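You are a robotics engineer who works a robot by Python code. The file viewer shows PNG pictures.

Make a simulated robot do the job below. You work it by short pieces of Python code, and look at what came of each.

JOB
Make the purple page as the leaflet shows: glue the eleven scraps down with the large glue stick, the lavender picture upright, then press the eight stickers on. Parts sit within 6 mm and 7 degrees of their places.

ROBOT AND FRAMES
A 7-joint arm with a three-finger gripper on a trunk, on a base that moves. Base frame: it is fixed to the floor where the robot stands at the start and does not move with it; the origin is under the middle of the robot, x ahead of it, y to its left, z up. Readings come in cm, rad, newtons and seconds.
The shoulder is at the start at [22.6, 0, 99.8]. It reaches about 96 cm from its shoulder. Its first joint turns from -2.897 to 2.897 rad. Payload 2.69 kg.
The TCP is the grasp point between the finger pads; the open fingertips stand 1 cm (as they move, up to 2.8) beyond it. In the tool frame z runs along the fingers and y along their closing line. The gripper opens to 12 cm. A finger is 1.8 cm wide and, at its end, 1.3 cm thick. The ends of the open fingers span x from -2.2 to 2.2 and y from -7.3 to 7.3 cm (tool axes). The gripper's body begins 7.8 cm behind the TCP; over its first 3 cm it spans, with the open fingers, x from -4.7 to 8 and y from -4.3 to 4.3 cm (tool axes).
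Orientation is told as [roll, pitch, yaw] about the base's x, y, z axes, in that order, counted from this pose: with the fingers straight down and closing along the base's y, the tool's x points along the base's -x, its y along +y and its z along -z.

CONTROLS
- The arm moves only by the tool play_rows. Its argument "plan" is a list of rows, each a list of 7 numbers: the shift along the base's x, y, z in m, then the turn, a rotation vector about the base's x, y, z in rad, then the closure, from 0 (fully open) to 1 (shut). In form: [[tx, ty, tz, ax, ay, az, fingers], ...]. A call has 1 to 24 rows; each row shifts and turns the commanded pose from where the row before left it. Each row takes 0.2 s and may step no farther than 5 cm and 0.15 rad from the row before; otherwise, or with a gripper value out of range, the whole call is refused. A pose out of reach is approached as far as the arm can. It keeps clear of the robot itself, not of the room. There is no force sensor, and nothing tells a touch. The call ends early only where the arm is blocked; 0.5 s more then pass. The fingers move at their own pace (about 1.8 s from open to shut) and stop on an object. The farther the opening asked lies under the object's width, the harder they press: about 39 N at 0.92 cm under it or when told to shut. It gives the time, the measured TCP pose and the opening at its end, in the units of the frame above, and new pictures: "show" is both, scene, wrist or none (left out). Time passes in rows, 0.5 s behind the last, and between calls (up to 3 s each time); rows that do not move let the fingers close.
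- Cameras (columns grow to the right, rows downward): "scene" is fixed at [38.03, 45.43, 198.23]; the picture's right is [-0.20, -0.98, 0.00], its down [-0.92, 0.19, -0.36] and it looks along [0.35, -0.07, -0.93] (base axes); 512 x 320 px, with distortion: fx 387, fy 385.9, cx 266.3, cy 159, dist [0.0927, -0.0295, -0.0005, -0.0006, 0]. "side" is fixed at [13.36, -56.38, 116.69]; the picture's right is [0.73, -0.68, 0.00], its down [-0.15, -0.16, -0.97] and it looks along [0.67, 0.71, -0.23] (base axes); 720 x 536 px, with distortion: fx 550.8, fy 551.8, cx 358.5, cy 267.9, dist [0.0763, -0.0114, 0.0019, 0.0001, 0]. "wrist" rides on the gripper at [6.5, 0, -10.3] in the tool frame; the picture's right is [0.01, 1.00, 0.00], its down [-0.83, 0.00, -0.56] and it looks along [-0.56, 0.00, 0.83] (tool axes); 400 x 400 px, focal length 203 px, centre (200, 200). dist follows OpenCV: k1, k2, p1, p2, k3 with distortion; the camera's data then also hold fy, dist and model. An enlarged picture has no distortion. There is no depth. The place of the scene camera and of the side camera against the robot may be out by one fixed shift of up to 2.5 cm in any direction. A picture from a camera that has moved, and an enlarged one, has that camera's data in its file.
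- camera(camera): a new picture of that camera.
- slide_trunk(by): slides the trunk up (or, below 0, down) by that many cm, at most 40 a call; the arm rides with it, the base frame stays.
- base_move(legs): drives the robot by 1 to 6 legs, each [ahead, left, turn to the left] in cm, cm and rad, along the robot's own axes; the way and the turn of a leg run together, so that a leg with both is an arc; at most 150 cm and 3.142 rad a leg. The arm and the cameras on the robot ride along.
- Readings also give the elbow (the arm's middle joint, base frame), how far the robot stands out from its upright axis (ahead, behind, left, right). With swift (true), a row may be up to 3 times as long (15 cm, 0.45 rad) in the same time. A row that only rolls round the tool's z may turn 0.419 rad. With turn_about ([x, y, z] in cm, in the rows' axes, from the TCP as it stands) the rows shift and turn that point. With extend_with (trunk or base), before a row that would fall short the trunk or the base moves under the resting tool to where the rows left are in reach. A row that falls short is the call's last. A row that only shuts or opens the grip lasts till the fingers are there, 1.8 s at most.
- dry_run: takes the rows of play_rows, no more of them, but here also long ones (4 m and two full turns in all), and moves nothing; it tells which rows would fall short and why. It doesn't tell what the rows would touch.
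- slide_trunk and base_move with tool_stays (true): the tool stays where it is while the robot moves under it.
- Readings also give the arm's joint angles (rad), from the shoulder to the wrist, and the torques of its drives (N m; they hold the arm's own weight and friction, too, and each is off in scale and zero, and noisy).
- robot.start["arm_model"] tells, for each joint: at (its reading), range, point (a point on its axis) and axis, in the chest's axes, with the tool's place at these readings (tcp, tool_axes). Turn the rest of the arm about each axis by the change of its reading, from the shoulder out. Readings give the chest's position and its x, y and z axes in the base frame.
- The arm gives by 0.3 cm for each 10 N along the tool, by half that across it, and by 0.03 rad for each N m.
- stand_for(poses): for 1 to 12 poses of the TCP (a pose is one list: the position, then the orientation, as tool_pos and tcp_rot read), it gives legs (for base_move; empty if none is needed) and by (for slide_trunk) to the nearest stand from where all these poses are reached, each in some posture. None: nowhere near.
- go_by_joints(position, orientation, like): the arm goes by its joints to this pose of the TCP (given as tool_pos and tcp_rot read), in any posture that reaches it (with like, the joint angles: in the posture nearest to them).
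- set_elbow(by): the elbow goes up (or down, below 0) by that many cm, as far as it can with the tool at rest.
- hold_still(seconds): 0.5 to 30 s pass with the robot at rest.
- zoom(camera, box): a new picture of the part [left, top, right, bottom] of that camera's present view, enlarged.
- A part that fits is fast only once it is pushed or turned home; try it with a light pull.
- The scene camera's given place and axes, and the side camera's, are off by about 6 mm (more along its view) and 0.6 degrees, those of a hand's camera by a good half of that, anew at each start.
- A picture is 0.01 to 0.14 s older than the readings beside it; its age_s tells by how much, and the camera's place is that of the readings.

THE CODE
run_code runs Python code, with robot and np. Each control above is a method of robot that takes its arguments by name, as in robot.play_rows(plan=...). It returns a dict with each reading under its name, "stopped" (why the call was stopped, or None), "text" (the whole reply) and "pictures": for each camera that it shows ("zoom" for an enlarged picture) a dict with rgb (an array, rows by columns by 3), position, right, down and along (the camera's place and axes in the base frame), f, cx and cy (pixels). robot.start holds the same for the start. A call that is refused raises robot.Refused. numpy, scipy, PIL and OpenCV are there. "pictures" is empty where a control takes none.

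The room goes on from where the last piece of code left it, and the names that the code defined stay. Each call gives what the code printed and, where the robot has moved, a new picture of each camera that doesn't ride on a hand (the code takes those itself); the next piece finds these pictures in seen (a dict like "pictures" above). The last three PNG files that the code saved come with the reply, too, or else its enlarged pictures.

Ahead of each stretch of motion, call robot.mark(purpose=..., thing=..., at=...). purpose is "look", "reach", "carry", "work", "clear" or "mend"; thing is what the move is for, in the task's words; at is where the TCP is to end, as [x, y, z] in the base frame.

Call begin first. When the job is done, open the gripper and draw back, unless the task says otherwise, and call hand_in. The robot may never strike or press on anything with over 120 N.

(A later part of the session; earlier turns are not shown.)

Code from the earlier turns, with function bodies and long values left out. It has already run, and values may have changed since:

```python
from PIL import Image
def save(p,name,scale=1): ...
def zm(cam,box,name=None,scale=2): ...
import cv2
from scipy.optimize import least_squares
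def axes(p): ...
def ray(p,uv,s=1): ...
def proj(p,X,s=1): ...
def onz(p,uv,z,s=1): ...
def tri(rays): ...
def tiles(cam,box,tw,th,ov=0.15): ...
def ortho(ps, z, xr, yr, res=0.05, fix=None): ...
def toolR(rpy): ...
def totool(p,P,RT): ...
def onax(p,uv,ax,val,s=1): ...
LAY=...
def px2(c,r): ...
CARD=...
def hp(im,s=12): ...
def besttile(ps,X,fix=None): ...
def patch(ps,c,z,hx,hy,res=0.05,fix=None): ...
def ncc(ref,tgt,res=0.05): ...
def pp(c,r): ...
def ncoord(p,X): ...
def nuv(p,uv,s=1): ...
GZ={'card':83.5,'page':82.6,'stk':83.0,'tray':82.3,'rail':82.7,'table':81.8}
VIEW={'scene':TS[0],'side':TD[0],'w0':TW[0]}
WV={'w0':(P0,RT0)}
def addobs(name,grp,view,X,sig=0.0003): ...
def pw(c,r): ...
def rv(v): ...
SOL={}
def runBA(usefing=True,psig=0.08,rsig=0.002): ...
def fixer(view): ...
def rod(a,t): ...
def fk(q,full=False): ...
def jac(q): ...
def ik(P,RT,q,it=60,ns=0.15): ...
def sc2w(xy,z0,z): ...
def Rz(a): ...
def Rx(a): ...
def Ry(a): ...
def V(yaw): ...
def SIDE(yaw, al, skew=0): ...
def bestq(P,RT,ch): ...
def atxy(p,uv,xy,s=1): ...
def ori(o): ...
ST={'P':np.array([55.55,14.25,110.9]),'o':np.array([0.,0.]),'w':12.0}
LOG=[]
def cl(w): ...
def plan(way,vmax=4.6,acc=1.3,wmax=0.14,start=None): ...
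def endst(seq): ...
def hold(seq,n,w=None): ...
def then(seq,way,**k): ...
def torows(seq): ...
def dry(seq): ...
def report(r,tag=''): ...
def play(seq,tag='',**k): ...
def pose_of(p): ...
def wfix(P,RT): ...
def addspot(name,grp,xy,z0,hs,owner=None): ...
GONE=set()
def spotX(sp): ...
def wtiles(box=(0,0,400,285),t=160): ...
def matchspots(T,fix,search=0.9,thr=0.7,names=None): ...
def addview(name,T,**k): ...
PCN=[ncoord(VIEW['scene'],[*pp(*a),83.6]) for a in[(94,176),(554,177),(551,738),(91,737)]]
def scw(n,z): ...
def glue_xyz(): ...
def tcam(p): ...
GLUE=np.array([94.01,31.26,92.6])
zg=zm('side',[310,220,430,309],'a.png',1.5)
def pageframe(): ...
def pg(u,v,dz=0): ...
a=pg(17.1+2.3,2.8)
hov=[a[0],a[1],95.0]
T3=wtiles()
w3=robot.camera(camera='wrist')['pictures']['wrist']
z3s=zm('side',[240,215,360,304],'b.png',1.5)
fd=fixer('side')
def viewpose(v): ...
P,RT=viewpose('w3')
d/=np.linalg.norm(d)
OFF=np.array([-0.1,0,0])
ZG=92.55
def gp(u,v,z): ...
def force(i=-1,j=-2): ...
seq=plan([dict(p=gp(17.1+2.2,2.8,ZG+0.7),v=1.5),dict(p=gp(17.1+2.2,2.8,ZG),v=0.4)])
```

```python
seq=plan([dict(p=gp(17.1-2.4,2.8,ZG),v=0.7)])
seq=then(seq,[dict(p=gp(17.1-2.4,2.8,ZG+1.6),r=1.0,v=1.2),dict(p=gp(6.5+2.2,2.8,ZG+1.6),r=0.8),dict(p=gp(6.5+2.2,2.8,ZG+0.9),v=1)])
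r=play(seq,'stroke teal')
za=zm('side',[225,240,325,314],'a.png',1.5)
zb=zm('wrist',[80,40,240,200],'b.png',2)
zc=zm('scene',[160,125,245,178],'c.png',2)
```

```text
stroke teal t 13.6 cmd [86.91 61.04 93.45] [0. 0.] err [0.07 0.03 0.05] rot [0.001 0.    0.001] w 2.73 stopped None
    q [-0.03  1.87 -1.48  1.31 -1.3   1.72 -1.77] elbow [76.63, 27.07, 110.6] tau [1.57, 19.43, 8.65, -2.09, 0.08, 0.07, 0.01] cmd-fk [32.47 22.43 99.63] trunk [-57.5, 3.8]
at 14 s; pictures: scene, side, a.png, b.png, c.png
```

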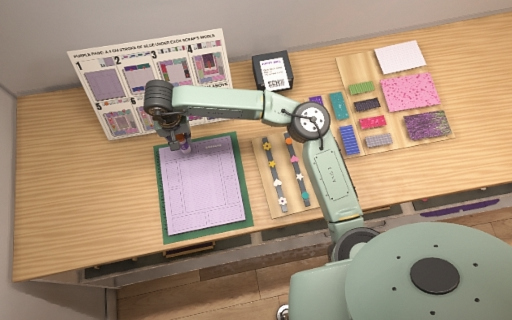

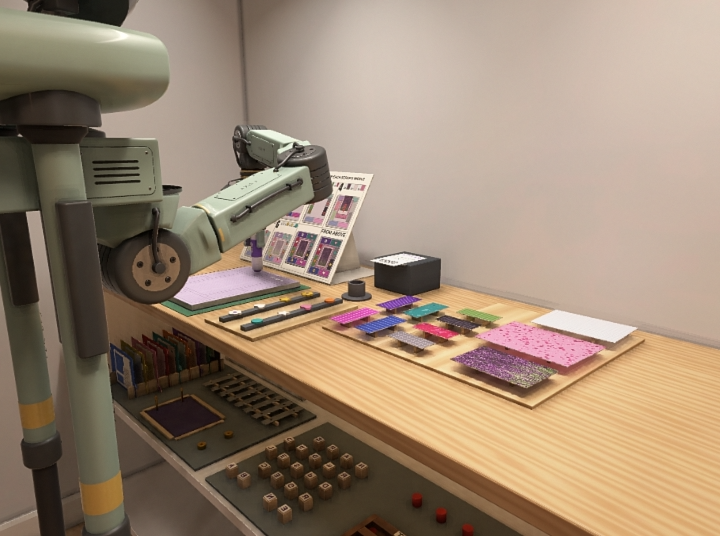

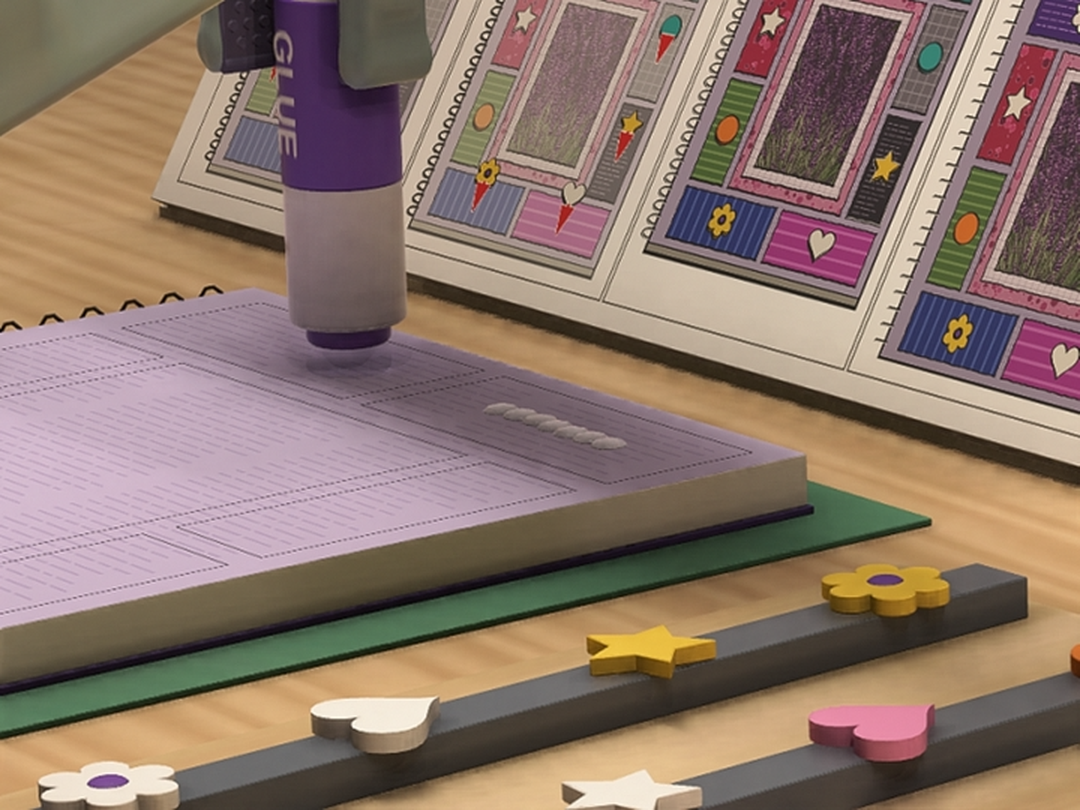

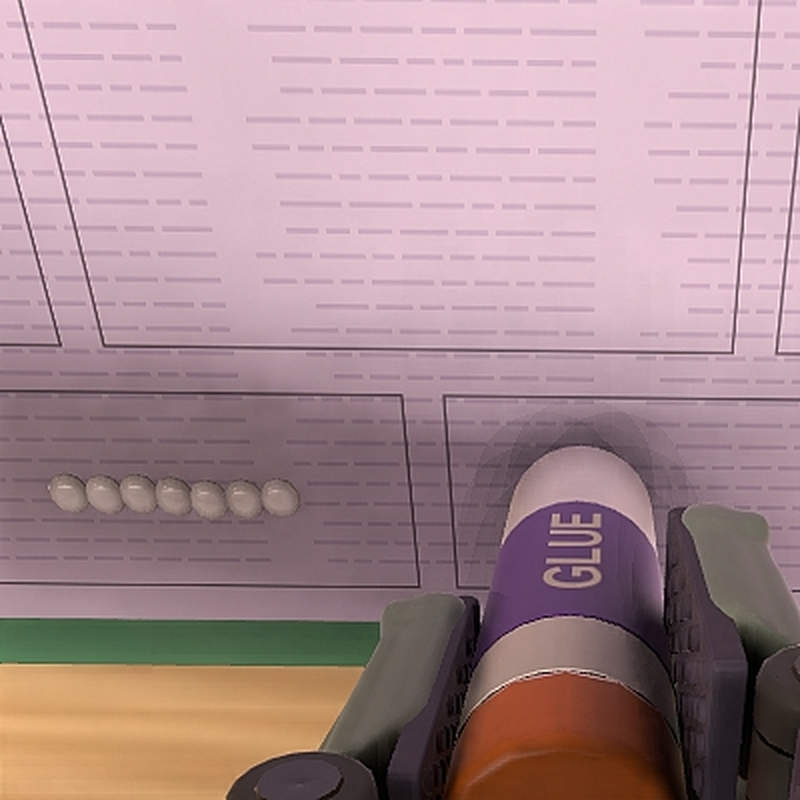

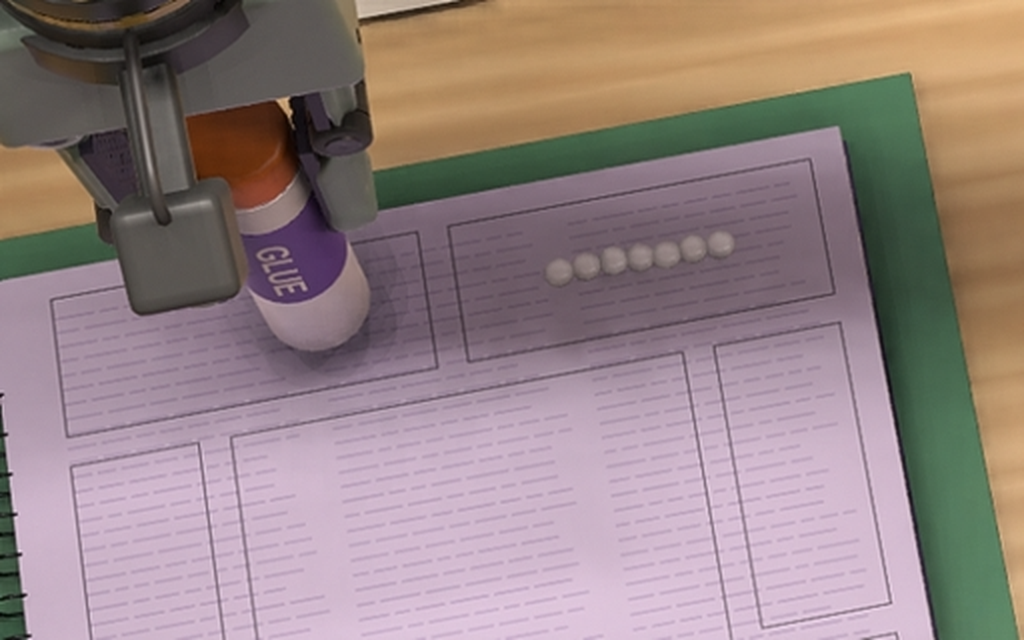

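```python
def stroke(name,dirn,z,nxt=None):
    u,v=LAY[name][:2]; d=np.array(dirn,float); a=np.array([u,v])-2.2*d; b=np.array([u,v])+2.4*d
    seq=plan([dict(p=gp(*a,z),v=0.4)]); seq=then(seq,[dict(p=gp(*b,z),v=0.7)])
    if nxt is not None:
        u2,v2=LAY[nxt[0]][:2]; a2=np.array([u2,v2])-2.2*np.array(nxt[1])
        seq=then(seq,[dict(p=gp(*b,z+1.8),r=1.0,v=1.2),dict(p=gp(*a2,z+1.8),r=0.9),dict(p=gp(*a2,z+0.9),v=1)])
    robot.mark(purpose='work',thing=f'glue stroke for the {name} scrap',at=gp(*b,z).tolist())
    return seq
r=play(stroke('purple',(-1,0),ZG,('blue',(1,0))),'stroke purple')
r=play(stroke('blue',(1,0),ZG,('magenta',(1,0))),'stroke blue')
r=play(stroke('magenta',(1,0),ZG),'stroke magenta')
# back over the holder
hov=GLUE+[0,0,3.4]
seq=plan([dict(p=ST['P']+[0,0,5.2],r=4),dict(p=GLUE+[0,0,5.6],r=2),dict(p=hov,v=1.5)])
robot.mark(purpose='carry',thing='large glue stick back to its holder',at=GLUE.tolist())
r=play(seq,'over holder')
za=zm('side',[320,245,400,304],'a.png',1.5)
zb=zm('wrist',[140,70,260,190],'b.png',2)
TP1=tiles('scene',[150,128,260,245],85,53)
Image.fromarray(ortho(TP1,GZ['page'],(59,93),(43,73),0.04,fixer('scene'))).save('c.png')
```

```text
stroke purple t 18.0 cmd [64.51 65.43 93.45] [0. 0.] err [-0.03  0.12 -0.03] rot [0.001 0.    0.001] w 2.73 stopped None
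    q [-0.15  1.94 -1.43  1.76 -1.18  1.63 -1.19] elbow [74.96, 31.18, 113.55] tau [1.48, 15.15, 8.87, -2.55, 0.22, -0.01, 0.11] cmd-fk [32.51 22.41 99.85] trunk [-57.5, 3.8]
stroke blue t 21.6 cmd [64.52 54.83 93.45] [0. 0.] err [ 0.    0.02 -0.02] rot [0.001 0.    0.001] w 2.73 stopped None
    q [ 0.15  1.92 -1.29  2.07 -1.13  1.63 -1.16] elbow [76.25, 21.11, 113.2] tau [1.41, 12.63, 8.15, -3.58, 0.1, 0.14, 0.1] cmd-fk [32.44 22.4  99.83] trunk [-57.5, 3.8]
stroke magenta t 23.9 cmd [64.52 50.23 92.55] [0. 0.] err [-0.18  0.2   0.47] rot [ 0.013 -0.003  0.002] w 2.73 stopped None
    q [ 0.29  1.9  -1.23  2.2  -1.12  1.63 -1.16] elbow [75.87, 15.98, 112.33] tau [1.25, 10.24, 3.73, -1.67, 0.49, 1.03, 0.06] cmd-fk [32.59 22.24 99.39] trunk [-57.5, 3.8]
over holder t 26.8 cmd [94.01 31.26 96.  ] [0. 0.] err [0.13 0.27 0.02] rot [-0.     0.001  0.003] w 2.73 stopped None
    q [ 0.65  1.83 -1.32  1.57 -1.3   1.81 -2.16] elbow [72.31, 4.11, 110.08] tau [0.95, 17.33, 8.61, -2.13, 0.17, 0.15, 0.09] cmd-fk [32.35 22.36 99.82] trunk [-57.5, 3.8]
at 27 s; pictures: scene, side, a.png, b.png, c.png
```

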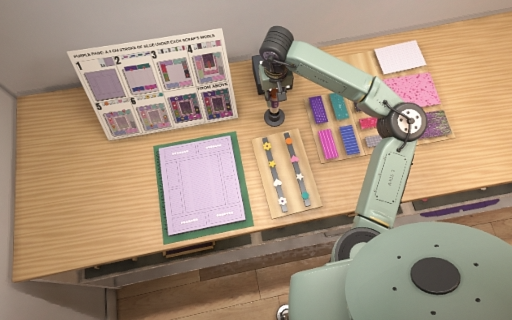

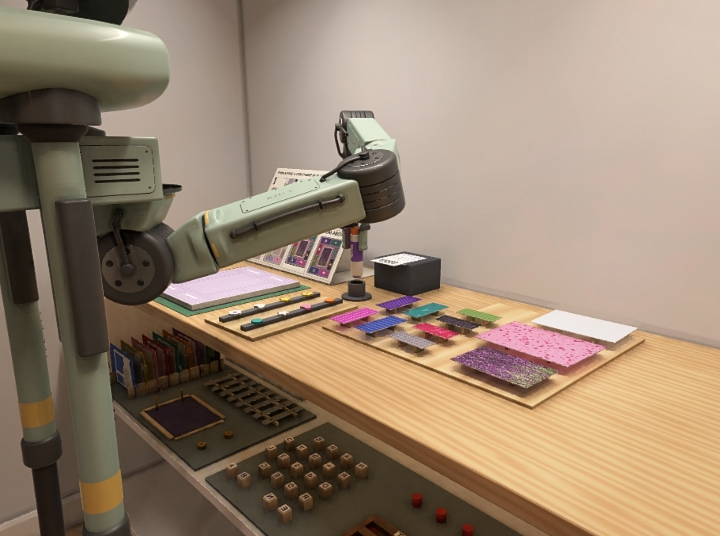

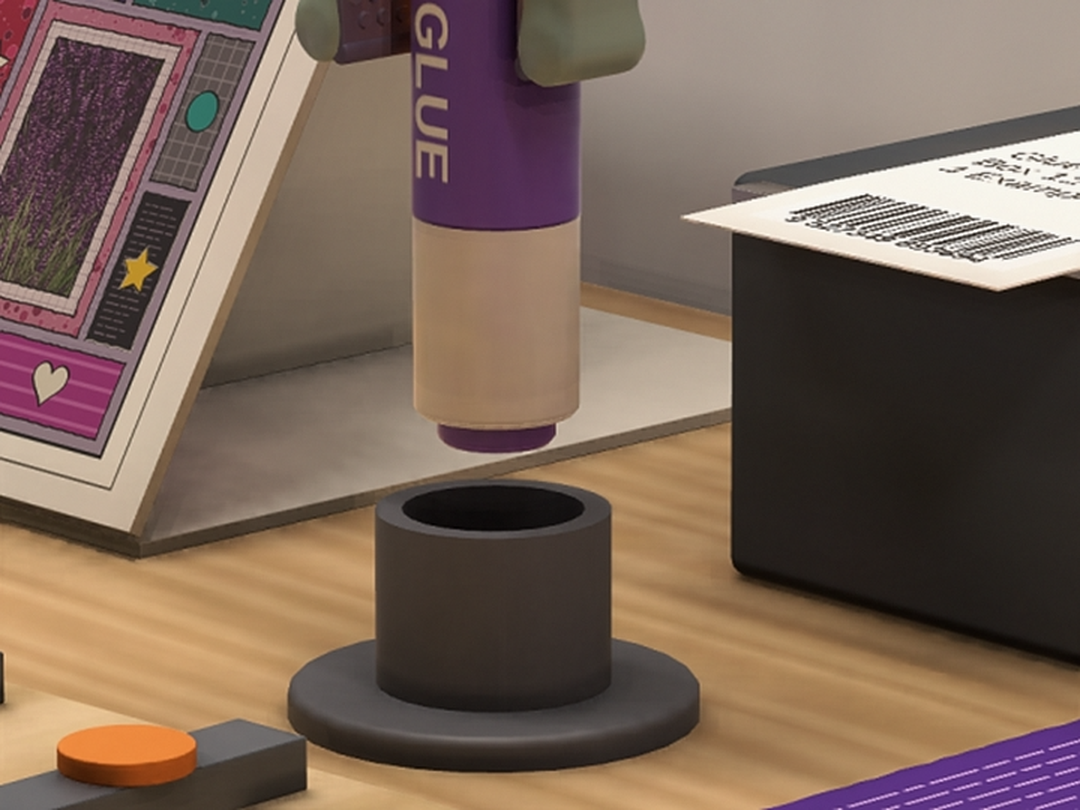

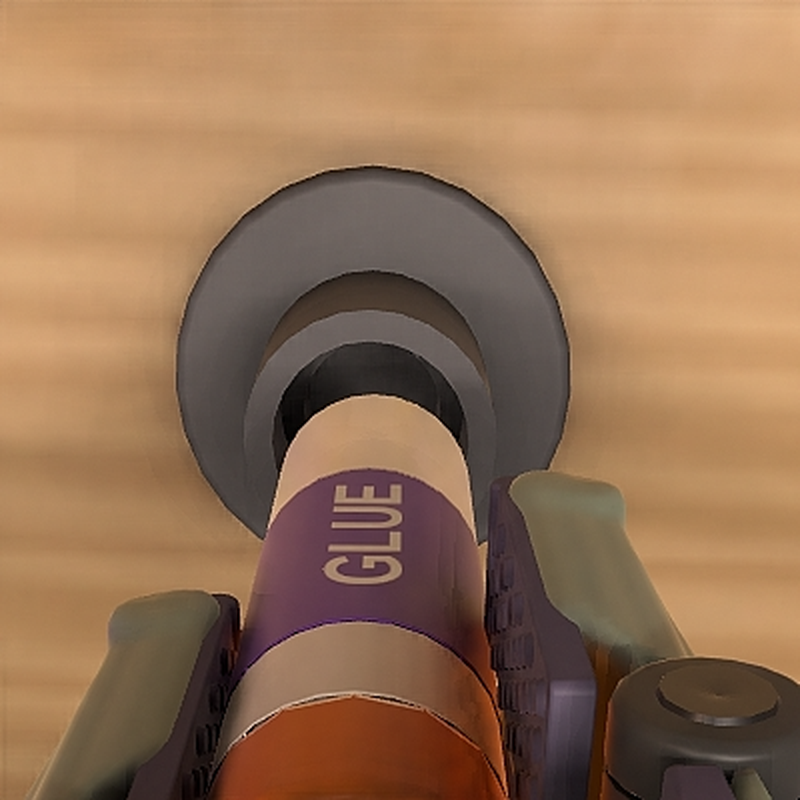

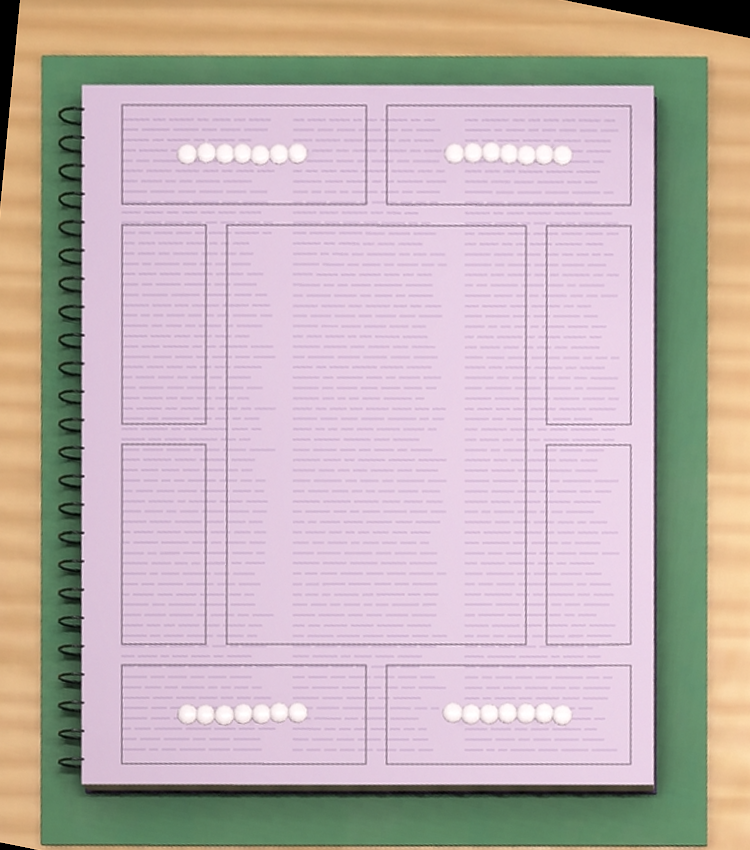

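```python
CN={k:ncoord(VIEW['scene'],[*px2(c,r_),84.5]) for k,(c,r_,w,h,a) in CARD.items()}
def cardpose(k):
    c,r_,w,h,a=CARD[k]; X=scw(CN[k],GZ['card'])
    X2=sc2w(px2(c,r_)+np.array([-np.sin(np.radians(a)),np.cos(np.radians(a))])*3,84.5,GZ['card'])
    return X,np.degrees(np.arctan2(-(X2-X)[0],(X2-X)[1]))
for k in CARD: print(k,cardpose(k))
def tipz(w): return 2.8-7+np.sqrt(49-(w/2-1.37)**2)
robot.mark(purpose='carry',thing='large glue stick into its holder',at=GLUE.tolist())
seq=plan([dict(p=GLUE+[0,0,0.05],v=1.2)]); seq=hold(seq,1); seq=hold(seq,1,5.4)
r=play(seq,'glue in')
X,yw=cardpose('teal'); hov=X+[0,0,2.77+1.6]
seq=plan([dict(p=GLUE+[0,0,7.6],r=2.7),dict(p=hov+[0,0,4],r=3.5,o=(yw,0)),dict(p=hov)])
dry(seq)
robot.mark(purpose='reach',thing='teal scrap',at=hov.tolist())
r=play(seq,'teal hover')
T4=wtiles(); addview('w4',T4); runBA(); print(viewpose('w4')[0],ST['P'])
w=robot.camera(camera='wrist')['pictures']['wrist']; save(w,'a.png',2)
z4s=zm('side',[370,260,490,349],'b.png',1.5)
z4w=zm('wrist',[130,130,270,270],'c.png',2)
```

```text
purple (array([92.582, 16.832, 84.032]), np.float64(0.13348113949575818))
teal (array([92.599,  9.872, 84.032]), np.float64(0.13348113949557328))
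magenta (array([80.128, 16.801, 84.032]), np.float64(0.5713065304431773))
blue (array([80.124,  9.838, 84.032]), np.float64(-0.5285868585215939))
green (array([97.559,  0.868, 84.032]), np.float64(1.1183853030858553))
black (array([91.08 ,  0.872, 84.032]), np.float64(1.7386042432838071))
red (array([84.574,  0.875, 84.032]), np.float64(-1.2424379456583907))
grey (array([78.089,  0.829, 84.032]), np.float64(-1.5232214845205267))
white (array([106.365, -15.082,  84.032]), np.float64(1.9927131324501866))
pink (array([ 92.778, -14.097,  84.032]), np.float64(-1.868247911893893))
lav (array([ 80.126, -15.633,  84.032]), np.float64(-1.931049772399745))
glue in t 28.5 cmd [94.01 31.26 92.65] [0. 0.] err [0.1  0.07 0.08] rot [-0.     0.001  0.003] w 5.42 stopped None
    q [ 0.66  1.79 -1.36  1.61 -1.34  1.77 -2.14] elbow [72.32, 3.67, 108.4] tau [1.15, 17.39, 8.55, -1.68, 0.07, 0.05, 0.07] cmd-fk [32.36 22.39 99.79] trunk [-57.5, 3.8]
12 rows; max step 4.33 0.0
every row is in reach
teal hover t 31.4 cmd [92.6   9.87 88.4 ] [0.1 0. ] err [ 0.01 -0.04  0.27] rot [-0.     0.001  0.001] w 5.42 stopped None
    q [ 1.1   1.73 -1.4   1.69 -1.39  1.72 -2.53] elbow [61.74, -7.48, 105.92] tau [0.87, 16.85, 9.26, -1.73, 0.02, -0.06, -0.01] cmd-fk [32.46 22.38 99.62] trunk [-57.5, 3.8]
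w4 5 [('c1', 0.88, [0.08, -0.04]), ('c3', 0.72, [0.06, -0.08]), ('c4', 0.84, [0.07, -0.09]), ('c7', 0.91, [0.07, -0.05]), ('c8', 0.91, [0.1, -0.05])]
scene [-0.842 -0.481 -0.423] [0.327 0.26  0.31 ] side [-1.706 -1.158  0.246] [0.001 0.142 0.158]
hand [ 0.082  0.333 -0.37 ] [0.087 0.071 0.127] [-0.087 -0.292 -0.193]
{'card': (np.float64(84.01), np.float64(0.14)), 'page': (np.float64(83.3), np.float64(0.14)), 'stk': (np.float64(83.77), np.float64(0.14)), 'tray': (np.float64(82.19), np.float64(0.15)), 'rail': (np.float64(83.36), np.float64(0.15)), 'table': (np.float64(81.8), np.float64(5.0))}
scene rms 0.23 60 
side rms 0.23 44 
w0 rms 0.24 21 [-0.    -0.028  0.043 -0.    -0.001  0.001]
w1 rms 0.21 25 [-0.006 -0.037 -0.042 -0.     0.    -0.001]
w2 rms 0.13 4 [-0.049  0.035  0.026  0.001  0.001  0.001]
w3 rms 0.13 6 [ 0.117  0.002 -0.014 -0.    -0.001  0.   ]
w4 rms 0.21 5 [-0.038  0.031 -0.012 -0.     0.    -0.001]
worst [('orange', 'side', array([-0.9, -0.3])), ('t1', 'side', array([-0.2,  0.8])), ('t4', 'w0', array([-0.5,  0.6])), ('orange', 'w0', array([-0.3,  0.6]))]
[92.596  9.915 88.488] [92.599  9.872 88.402]
at 31 s; pictures: scene, side, a.png, b.png, c.png
```

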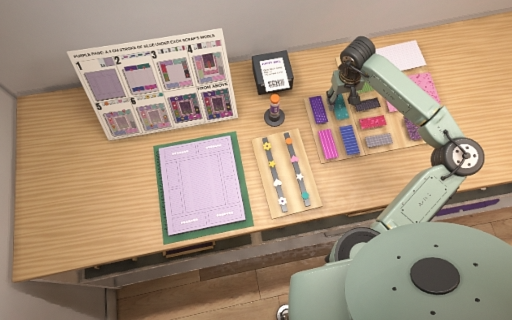

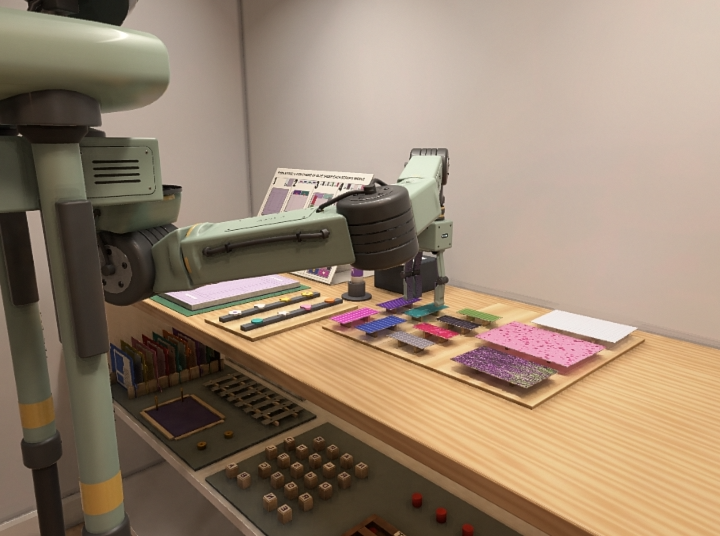

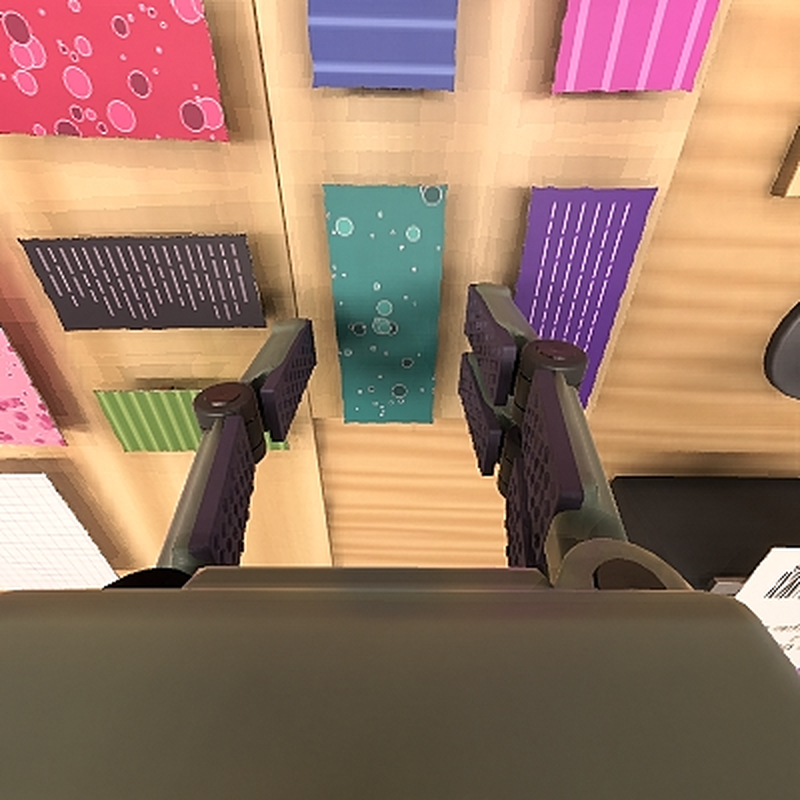

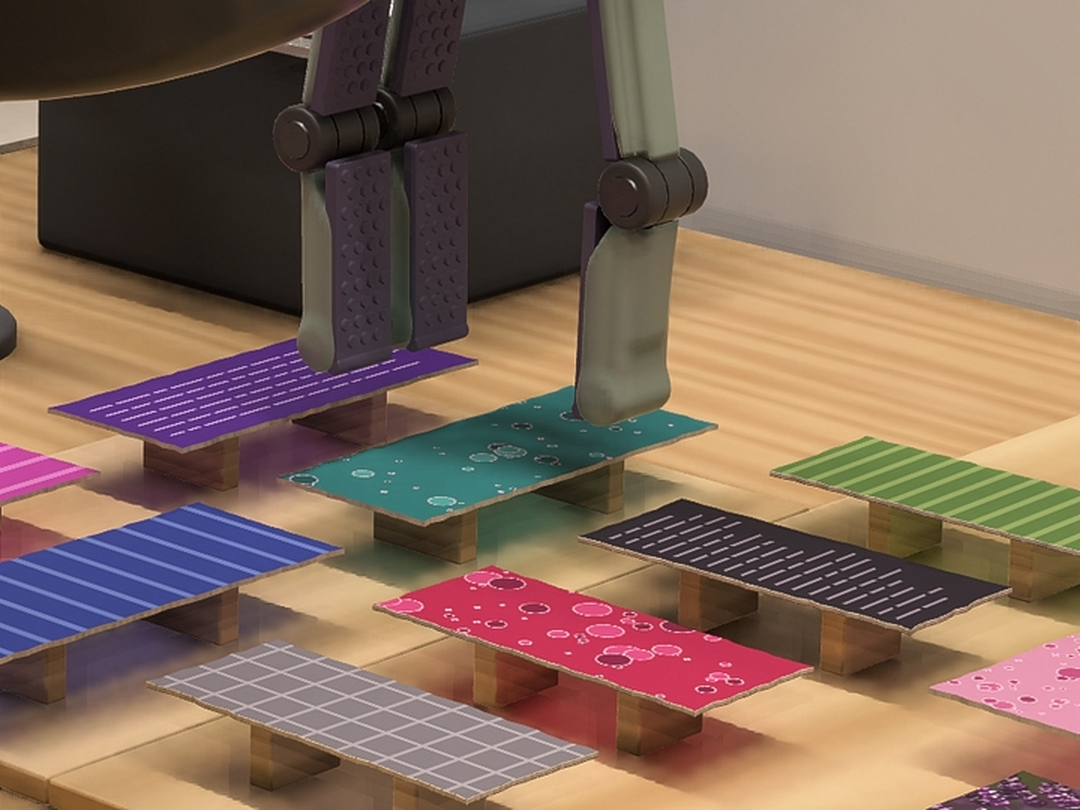

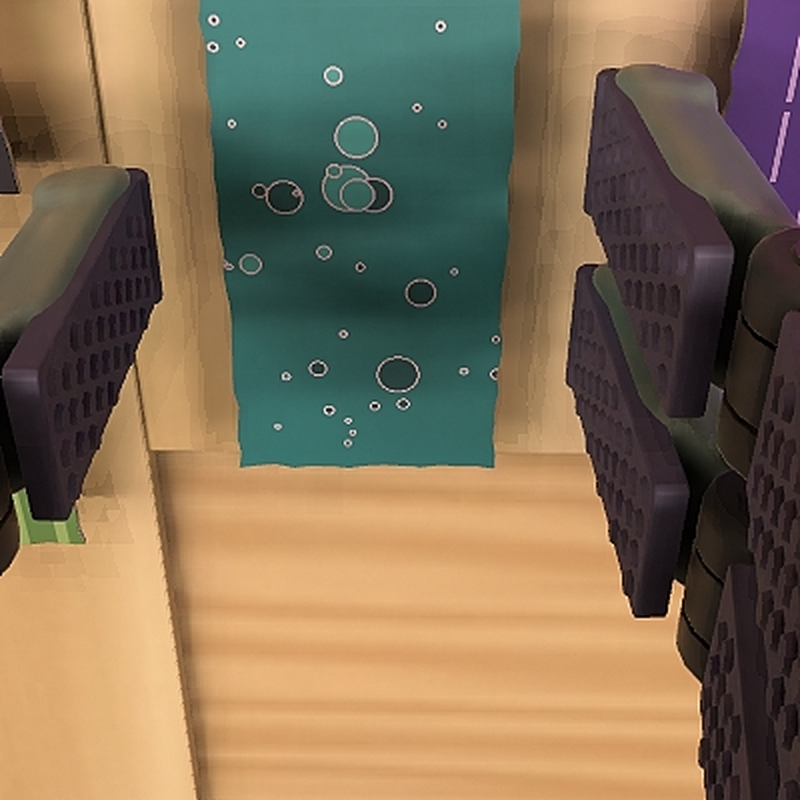

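```python
P,RT=viewpose('w4'); fd=fixer('side')
for nm,uv,t in [('f1+',(336,372),(2.2,2.71)),('f1-',(392,361),(.4,2.71)),('f2+',(412,350),(-.4,2.71)),('f2-',(467,338),(-2.2,2.71)),('th+',(575,417),(.9,-2.71))]:
    xy=(P+RT@[*t,2.5])[:2]; X=atxy(fd(z4s),uv,xy,1.5); print(nm,X,RT.T@(X-P))
X,yw=cardpose('teal')
for uv,d in [((424,521),(-5,-2.1)),((424,526),(-5,-2.1)),((717,423),(5,-2.1)),((278,478),(-5,2.1))]: print(atxy(fd(z4s),uv,X[:2]+d,1.5))
print(GZ)
```

```text
f1+ [90.355 12.655 85.649] [2.232 2.747 2.84 ]
f1- [92.181 12.629 85.536] [0.406 2.718 2.95 ]
f2+ [92.925 12.695 85.626] [-0.338  2.783  2.858]
f2- [94.76  12.658 85.547] [-2.174  2.743  2.935]
th+ [91.786  7.089 85.558] [ 0.809 -2.822  2.934]
[87.667  7.713 84.01 ]
[87.668  7.711 83.9  ]
[97.627  7.762 84.034]
[87.689 11.89  83.976]
{'card': np.float64(84.0118748522332), 'page': np.float64(83.29695522935837), 'stk': np.float64(83.77095124256428), 'tray': np.float64(82.19476175947433), 'rail': np.float64(83.35967729686324), 'table': np.float64(81.8)}
at 31 s; pictures: none, as the robot has not moved
```

```python
X,yw=cardpose('teal'); g=np.array([X[0],X[1]-0.03,86.55])
robot.mark(purpose='reach',thing='teal scrap',at=g.tolist())
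seq=plan([dict(p=g,v=1.0)]); seq=hold(seq,1,3.7)
r=play(seq,'teal grip')
z5s=zm('side',[385,285,465,344],'b.png',1.5)
z5w=zm('wrist',[130,110,270,250],'c.png',2)
```

```text
teal grip t 33.3 cmd [92.64  9.81 86.55] [0.1 0. ] err [ 0.06 -0.    0.18] rot [-0.     0.001  0.001] w 4.18 stopped None
    q [ 1.11  1.71 -1.43  1.7  -1.41  1.7  -2.53] elbow [61.59, -7.98, 105.12] tau [1.33, 17.06, 9.43, -1.04, 0.06, 0.09, 0.1] cmd-fk [32.48 22.4  99.62] trunk [-57.5, 3.8]
at 33 s; pictures: scene, side, b.png, c.png
```

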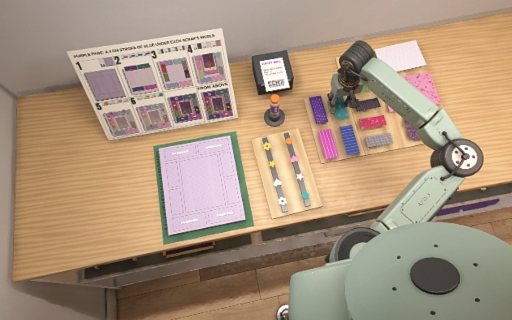

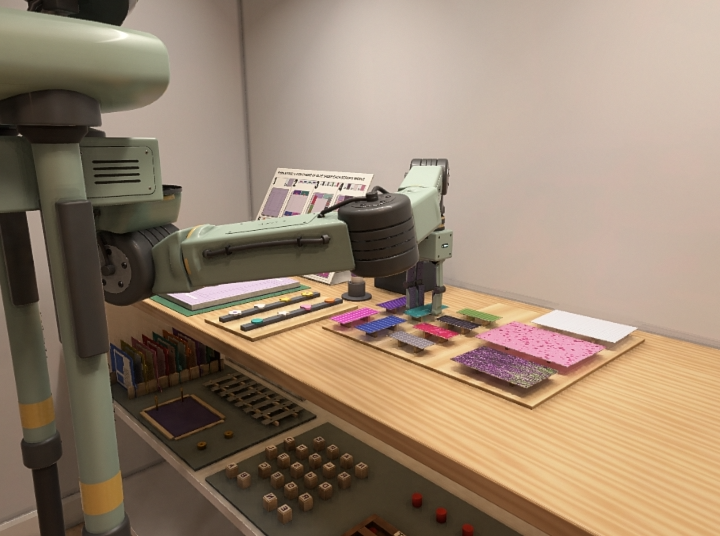

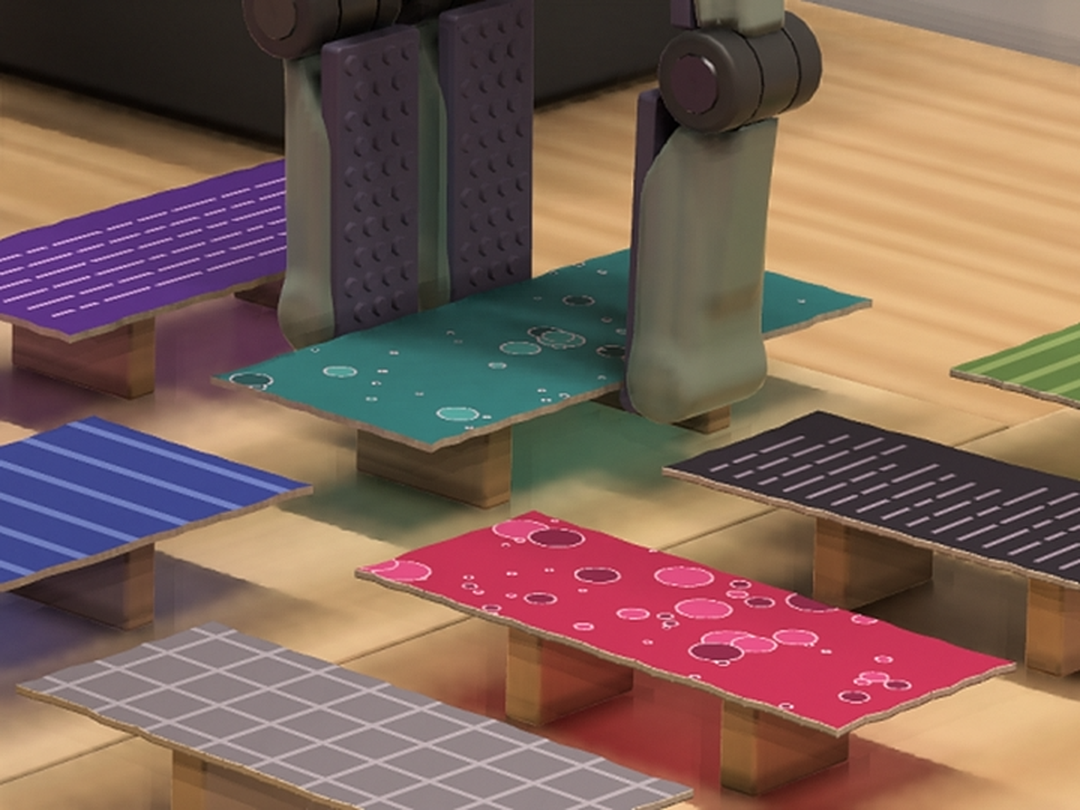

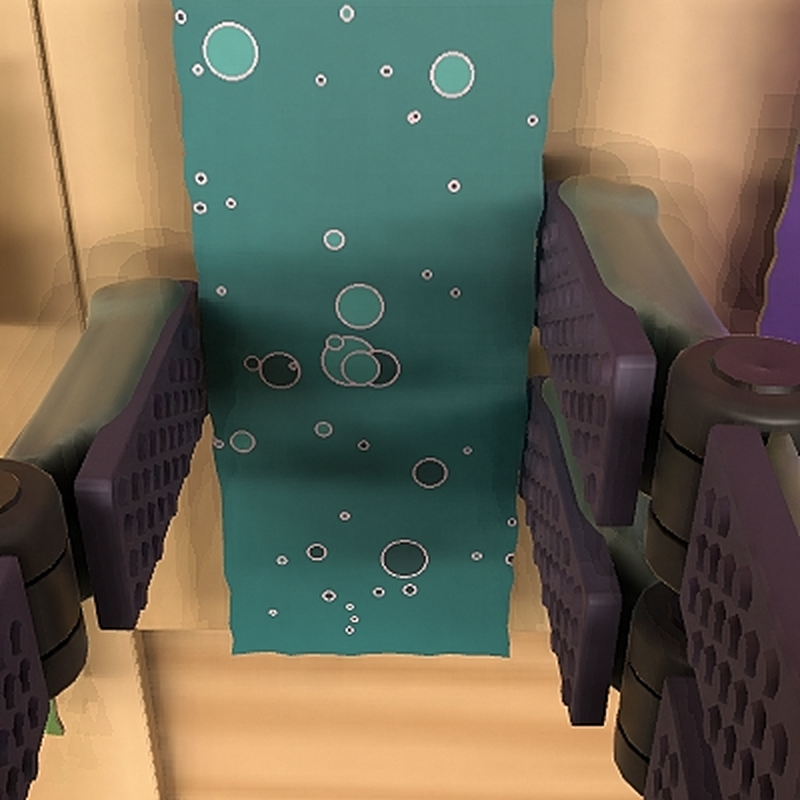

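```python
def locate(T,verbose=True,**k):
    P0_=ST['P']+np.array([-0.05,0,0.05]); R0_=ori(ST['o'])
    m=matchspots(T,wfix(P0_,R0_),**k)
    if len(m)>=3:
        med=np.median([x[4] for x in m],0); m=[x for x in m if np.linalg.norm(x[4]-med)<0.3]
    def res(x):
        P=P0_+x[:3]; RT=rv(x[3:])@R0_; C=P+RT@SOL['hp']; A=SOL['hA']@RT.T; r=[x[:3]/0.15,x[3:]/0.003]
        for n,X,xy,s,d in m:
            c=A@(X-C); r.append((c[:2]/c[2]-xy)*c[2]/(0.02 if n[0]!='s' else 0.04))
        return np.concatenate(r)
    s=least_squares(res,np.zeros(6),loss='soft_l1',f_scale=2); x=s.x; sd_=np.sqrt(np.diag(np.linalg.inv(s.jac.T@s.jac)))
    P=P0_+x[:3]; RT=rv(x[3:])@R0_
    if verbose: print('locate',len(m),[q[0] for q in m],'true-cmd',(P-ST['P']).round(2),'sd',sd_[:3].round(2),'rot deg',np.degrees(x[3:]).round(2),'res',np.abs(res(x)[6:]).max().round(1) if m else None)
    return P,RT
def fitrect(T,fix,c,z,size,yaw,search=0.35,name=None,res=0.03,skip=None):
    hx=np.hypot(*size)/2+1; im=patch(T,c,z,hx,hx,res,fix); f=cv2.GaussianBlur(im.astype(np.float32),(0,0),1.0)
    def topx(X): return np.stack([(c[1]+hx-X[...,1])/res-.5,(c[0]+hx-X[...,0])/res-.5],-1)
    R=Rz(yaw)[:2,:2]; E=[]
    for ax in(0,1):
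        for sg in(-1,1):
            n=np.zeros(2); n[ax]=sg; t=np.array([-n[1],n[0]]); L=size[1-ax]/2-0.25
            for a in np.arange(-L,L,0.15):
                p=n*size[ax]/2+t*a
                if skip and skip(p): continue
                ds=np.arange(-search,search,res/2); X=np.array(c[:2])+(p+ds[:,None]*n)@R.T; uv=topx(X).astype(np.float32)
                pr=cv2.remap(f,uv[None,:,0],uv[None,:,1],cv2.INTER_LINEAR)[0]
                if pr.sum(1).min()<5: continue
                g=np.linalg.norm(pr[4:]-pr[:-4],axis=1); i=g.argmax()
                if g[i]>14: E.append((p,n,ds[i+2]))
    p=np.array([e[0] for e in E]); n=np.array([e[1] for e in E]); d=np.array([e[2] for e in E])
    A=np.c_[n,p[:,0]*n[:,1]-p[:,1]*n[:,0],np.abs(n)/2]
    s=least_squares(lambda x:np.r_[(A@x-d)/0.03,(x[3:]+0.05)/0.02,x[:2]/3],np.zeros(5),loss='cauchy'); x=s.x
    cc=np.array(c[:2])+R@x[:2]; yy=yaw+np.degrees(x[2]); inl=(np.abs(A@x-d)<0.07)
    if name:
        v=im.copy(); q=cc+(np.array([[1,1],[1,-1],[-1,-1],[-1,1]])*np.array(size)/2)@Rz(yy)[:2,:2].T
        cv2.polylines(v,[topx(q).round().astype(np.int32)],True,(255,255,0),1); Image.fromarray(v).save(name)
    return cc,yy,x[3:],[int(inl[(n[:,a]==sg)].sum()) for a in(0,1) for sg in(-1,1)]
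def target(k):
    u,v,w,h=LAY[k]; return pg(u,v),pageframe()[1],(h,w)
GONE.add('teal')
X,yw,sz=target('teal'); hov=np.array([X[0]+0.1,X[1],87.3])
seq=plan([dict(p=ST['P']+[0,0,4.5],r=3,o=ST['o']),dict(p=[80,29,91.5],r=12),dict(p=hov+[0,0,3],r=2.5,o=(yw-90,0)),dict(p=hov,v=1.5)])
dry(seq); print(min(np.linalg.norm(p[:2]-GLUE[:2]) for p,o,w in seq))
robot.mark(purpose='carry',thing='teal scrap',at=hov.tolist())
r=play(seq,'teal over')
T5=wtiles(); P,RT=locate(T5)
zc=P[2]-2.86+0.4
print(fitrect(T5,wfix(P,RT),P[:2],zc,sz,yw,name='b.png'),X)
w=robot.camera(camera='wrist')['pictures']['wrist']; save(w,'a.png',2)
z6s=zm('side',[235,245,315,304],'c.png',1.5)
```

```text
16 rows; max step 4.03 0.14
every row is in reach
11.669281098263292
teal over t 37.0 cmd [86.94 52.64 87.3 ] [-90.   0.] err [0.01 0.07 0.07] rot [-0.004 -0.     0.   ] w 4.18 stopped None
    q [ 0.23  1.87 -1.57  1.61 -1.28  1.57 -0.19] elbow [76.89, 18.14, 110.08] tau [1.47, 16.92, 9.21, -1.98, 0.04, -0.09, 0.04] cmd-fk [32.34 22.46 99.57] trunk [-57.5, 3.8]
locate 3 ['p3', 'q3', 'q7'] true-cmd [0.07 0.07 0.13] sd [0.04 0.04 0.07] rot deg [-0.04  0.02  0.02] res 0.7
(array([87.007, 52.607]), np.float64(0.11305550889200687), array([-0.121,  0.259]), [43, 23, 25, 20]) [86.836 52.642 83.297]
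at 37 s; pictures: scene, side, b.png, a.png, c.png
```

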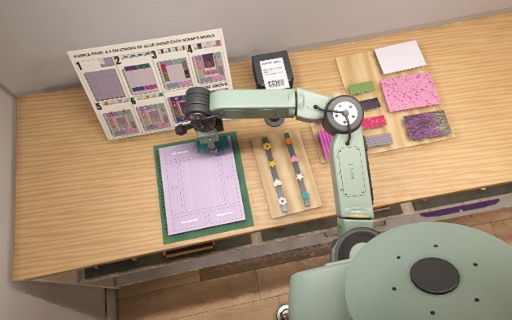

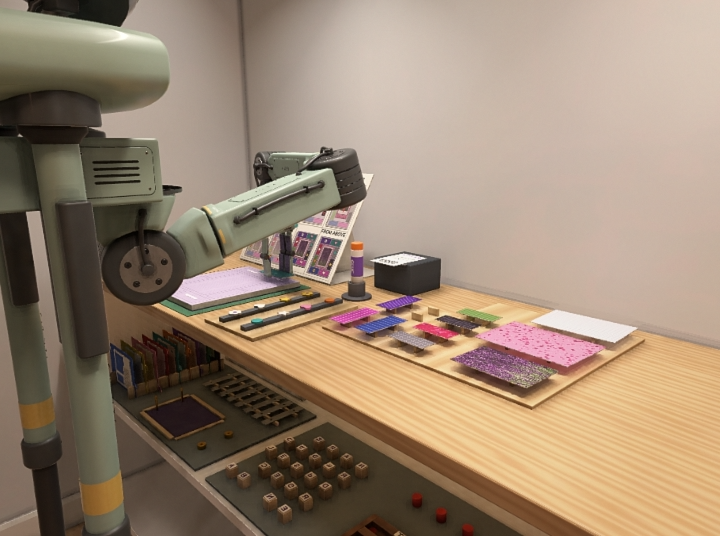

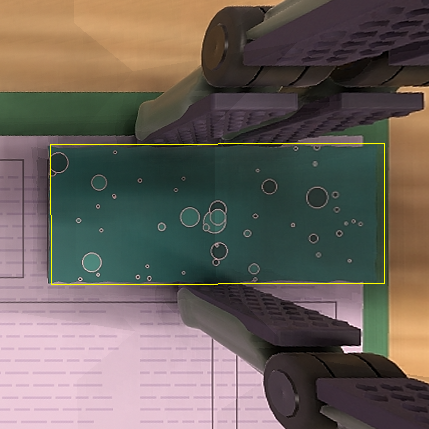

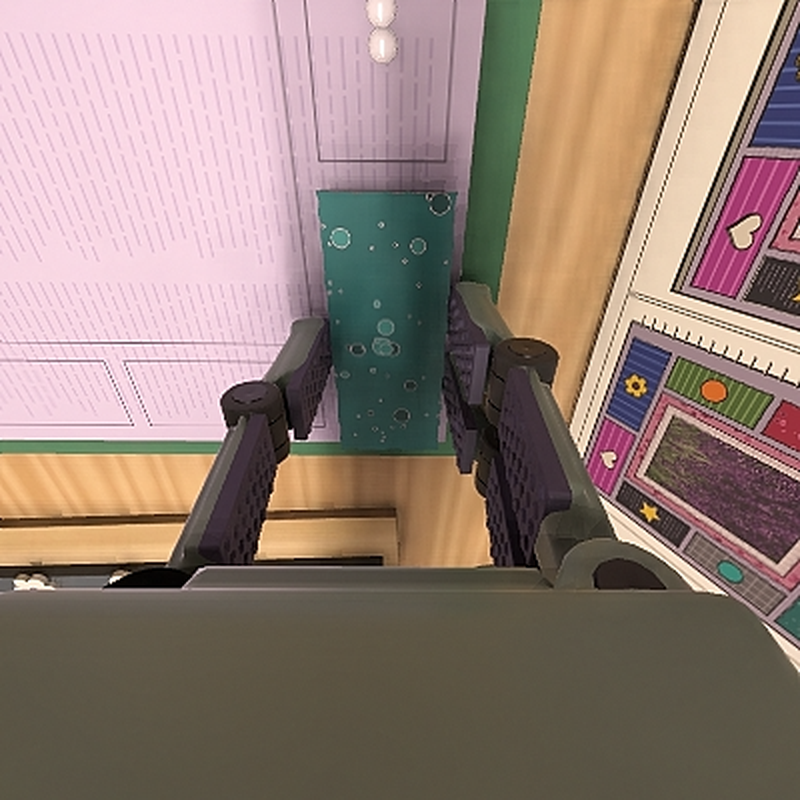

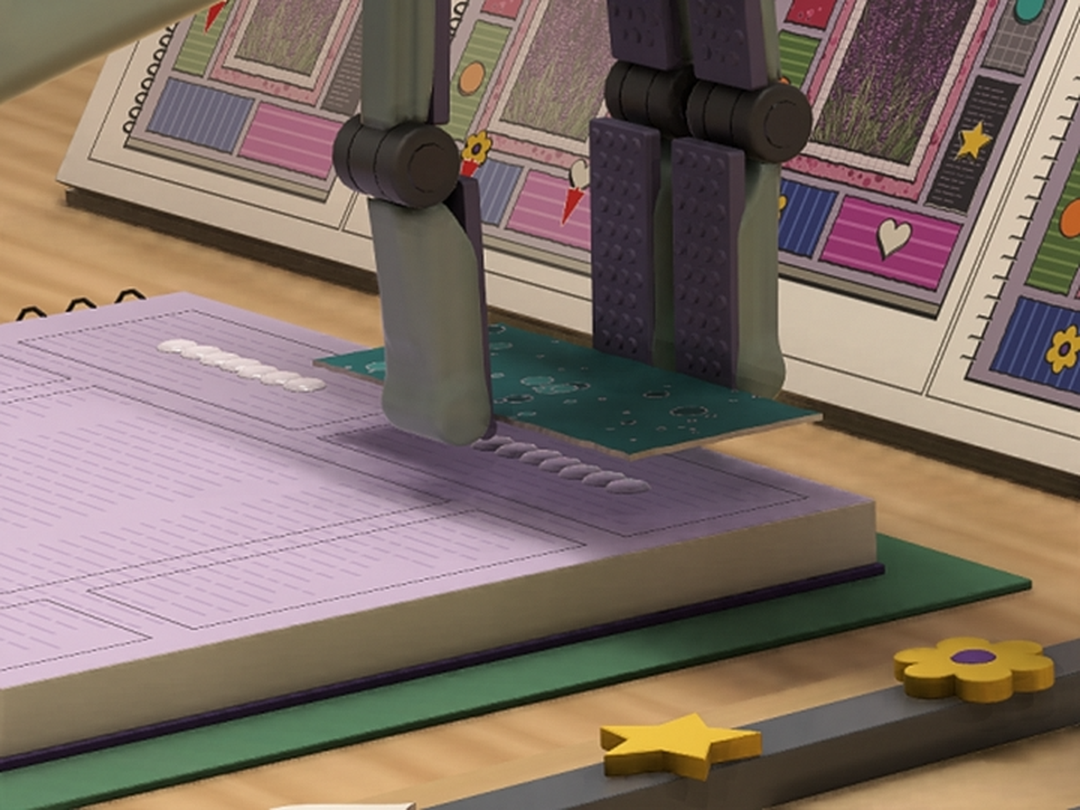

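```python
fd=fixer('side')
c=np.array([87.0,52.61])
hs=[atxy(fd(z6s),uv,c+d,1.5) for uv,d in [((632,454),(-2.1,-5)),((822,413),(2.1,-5)),((313,361),(-2.1,5))]]; print(hs)
print(atxy(fd(z6s),(875,501),pg(23,0)[:2],1.5))
gap=np.mean([h[2] for h in hs])-0.4-GZ['page']; print('tip gap',gap,'-> contact cmd z',87.3-gap)
```

```text
[array([84.912, 47.602, 84.794]), array([89.065, 47.636, 84.82 ]), array([84.866, 57.632, 84.727])]
[89.563 46.8   83.263]
tip gap 1.08350522983676 -> contact cmd z 86.21649477016324
at 37 s; pictures: none, as the robot has not moved
```

```python
ZC=86.22   # commanded z at which the tips (4 cm open) meet the page
X,yw,sz=target('teal'); p=ST['P']+np.r_[X[:2]-c,0]; p[2]=ZC+0.1
robot.mark(purpose='carry',thing='teal scrap',at=p.tolist())
seq=plan([dict(p=p,v=0.6)]); seq=hold(seq,1); seq=hold(seq,1,5.0)
seq=then(seq,[dict(p=p+[0,0,0.7],v=0.6)]); seq=hold(seq,1,0.6)
r=play(seq,'teal down')
T5=wtiles(); P,RT=locate(T5)
print(fitrect(T5,wfix(P,RT),X[:2],GZ['page']+0.12,sz,yw,name='b.png'),X)
z6s=zm('side',[235,245,315,304],'c.png',1.5)
```

```text
teal down t 39.6 cmd [86.77 52.67 87.02] [-90.   0.] err [-0.04  0.07  0.1 ] rot [-0.001 -0.002  0.001] w 0.7 stopped None
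    q [ 0.23  1.86 -1.57  1.62 -1.28  1.56 -0.19] elbow [76.84, 18.2, 110.25] tau [1.03, 17.23, 9.02, -2.38, 0.06, 0.07, 0.03] cmd-fk [32.45 22.44 99.58] trunk [-57.5, 3.8]
locate 3 ['p3', 'q3', 'q7'] true-cmd [0.01 0.   0.06] sd [0.04 0.04 0.07] rot deg [-0.01 -0.01  0.06] res 0.4
(array([86.771, 52.663]), np.float64(1.1159116846154706), array([ 0.002, -0.064]), [32, 35, 11, 22]) [86.836 52.642 83.297]
at 40 s; pictures: scene, side, b.png, c.png
```

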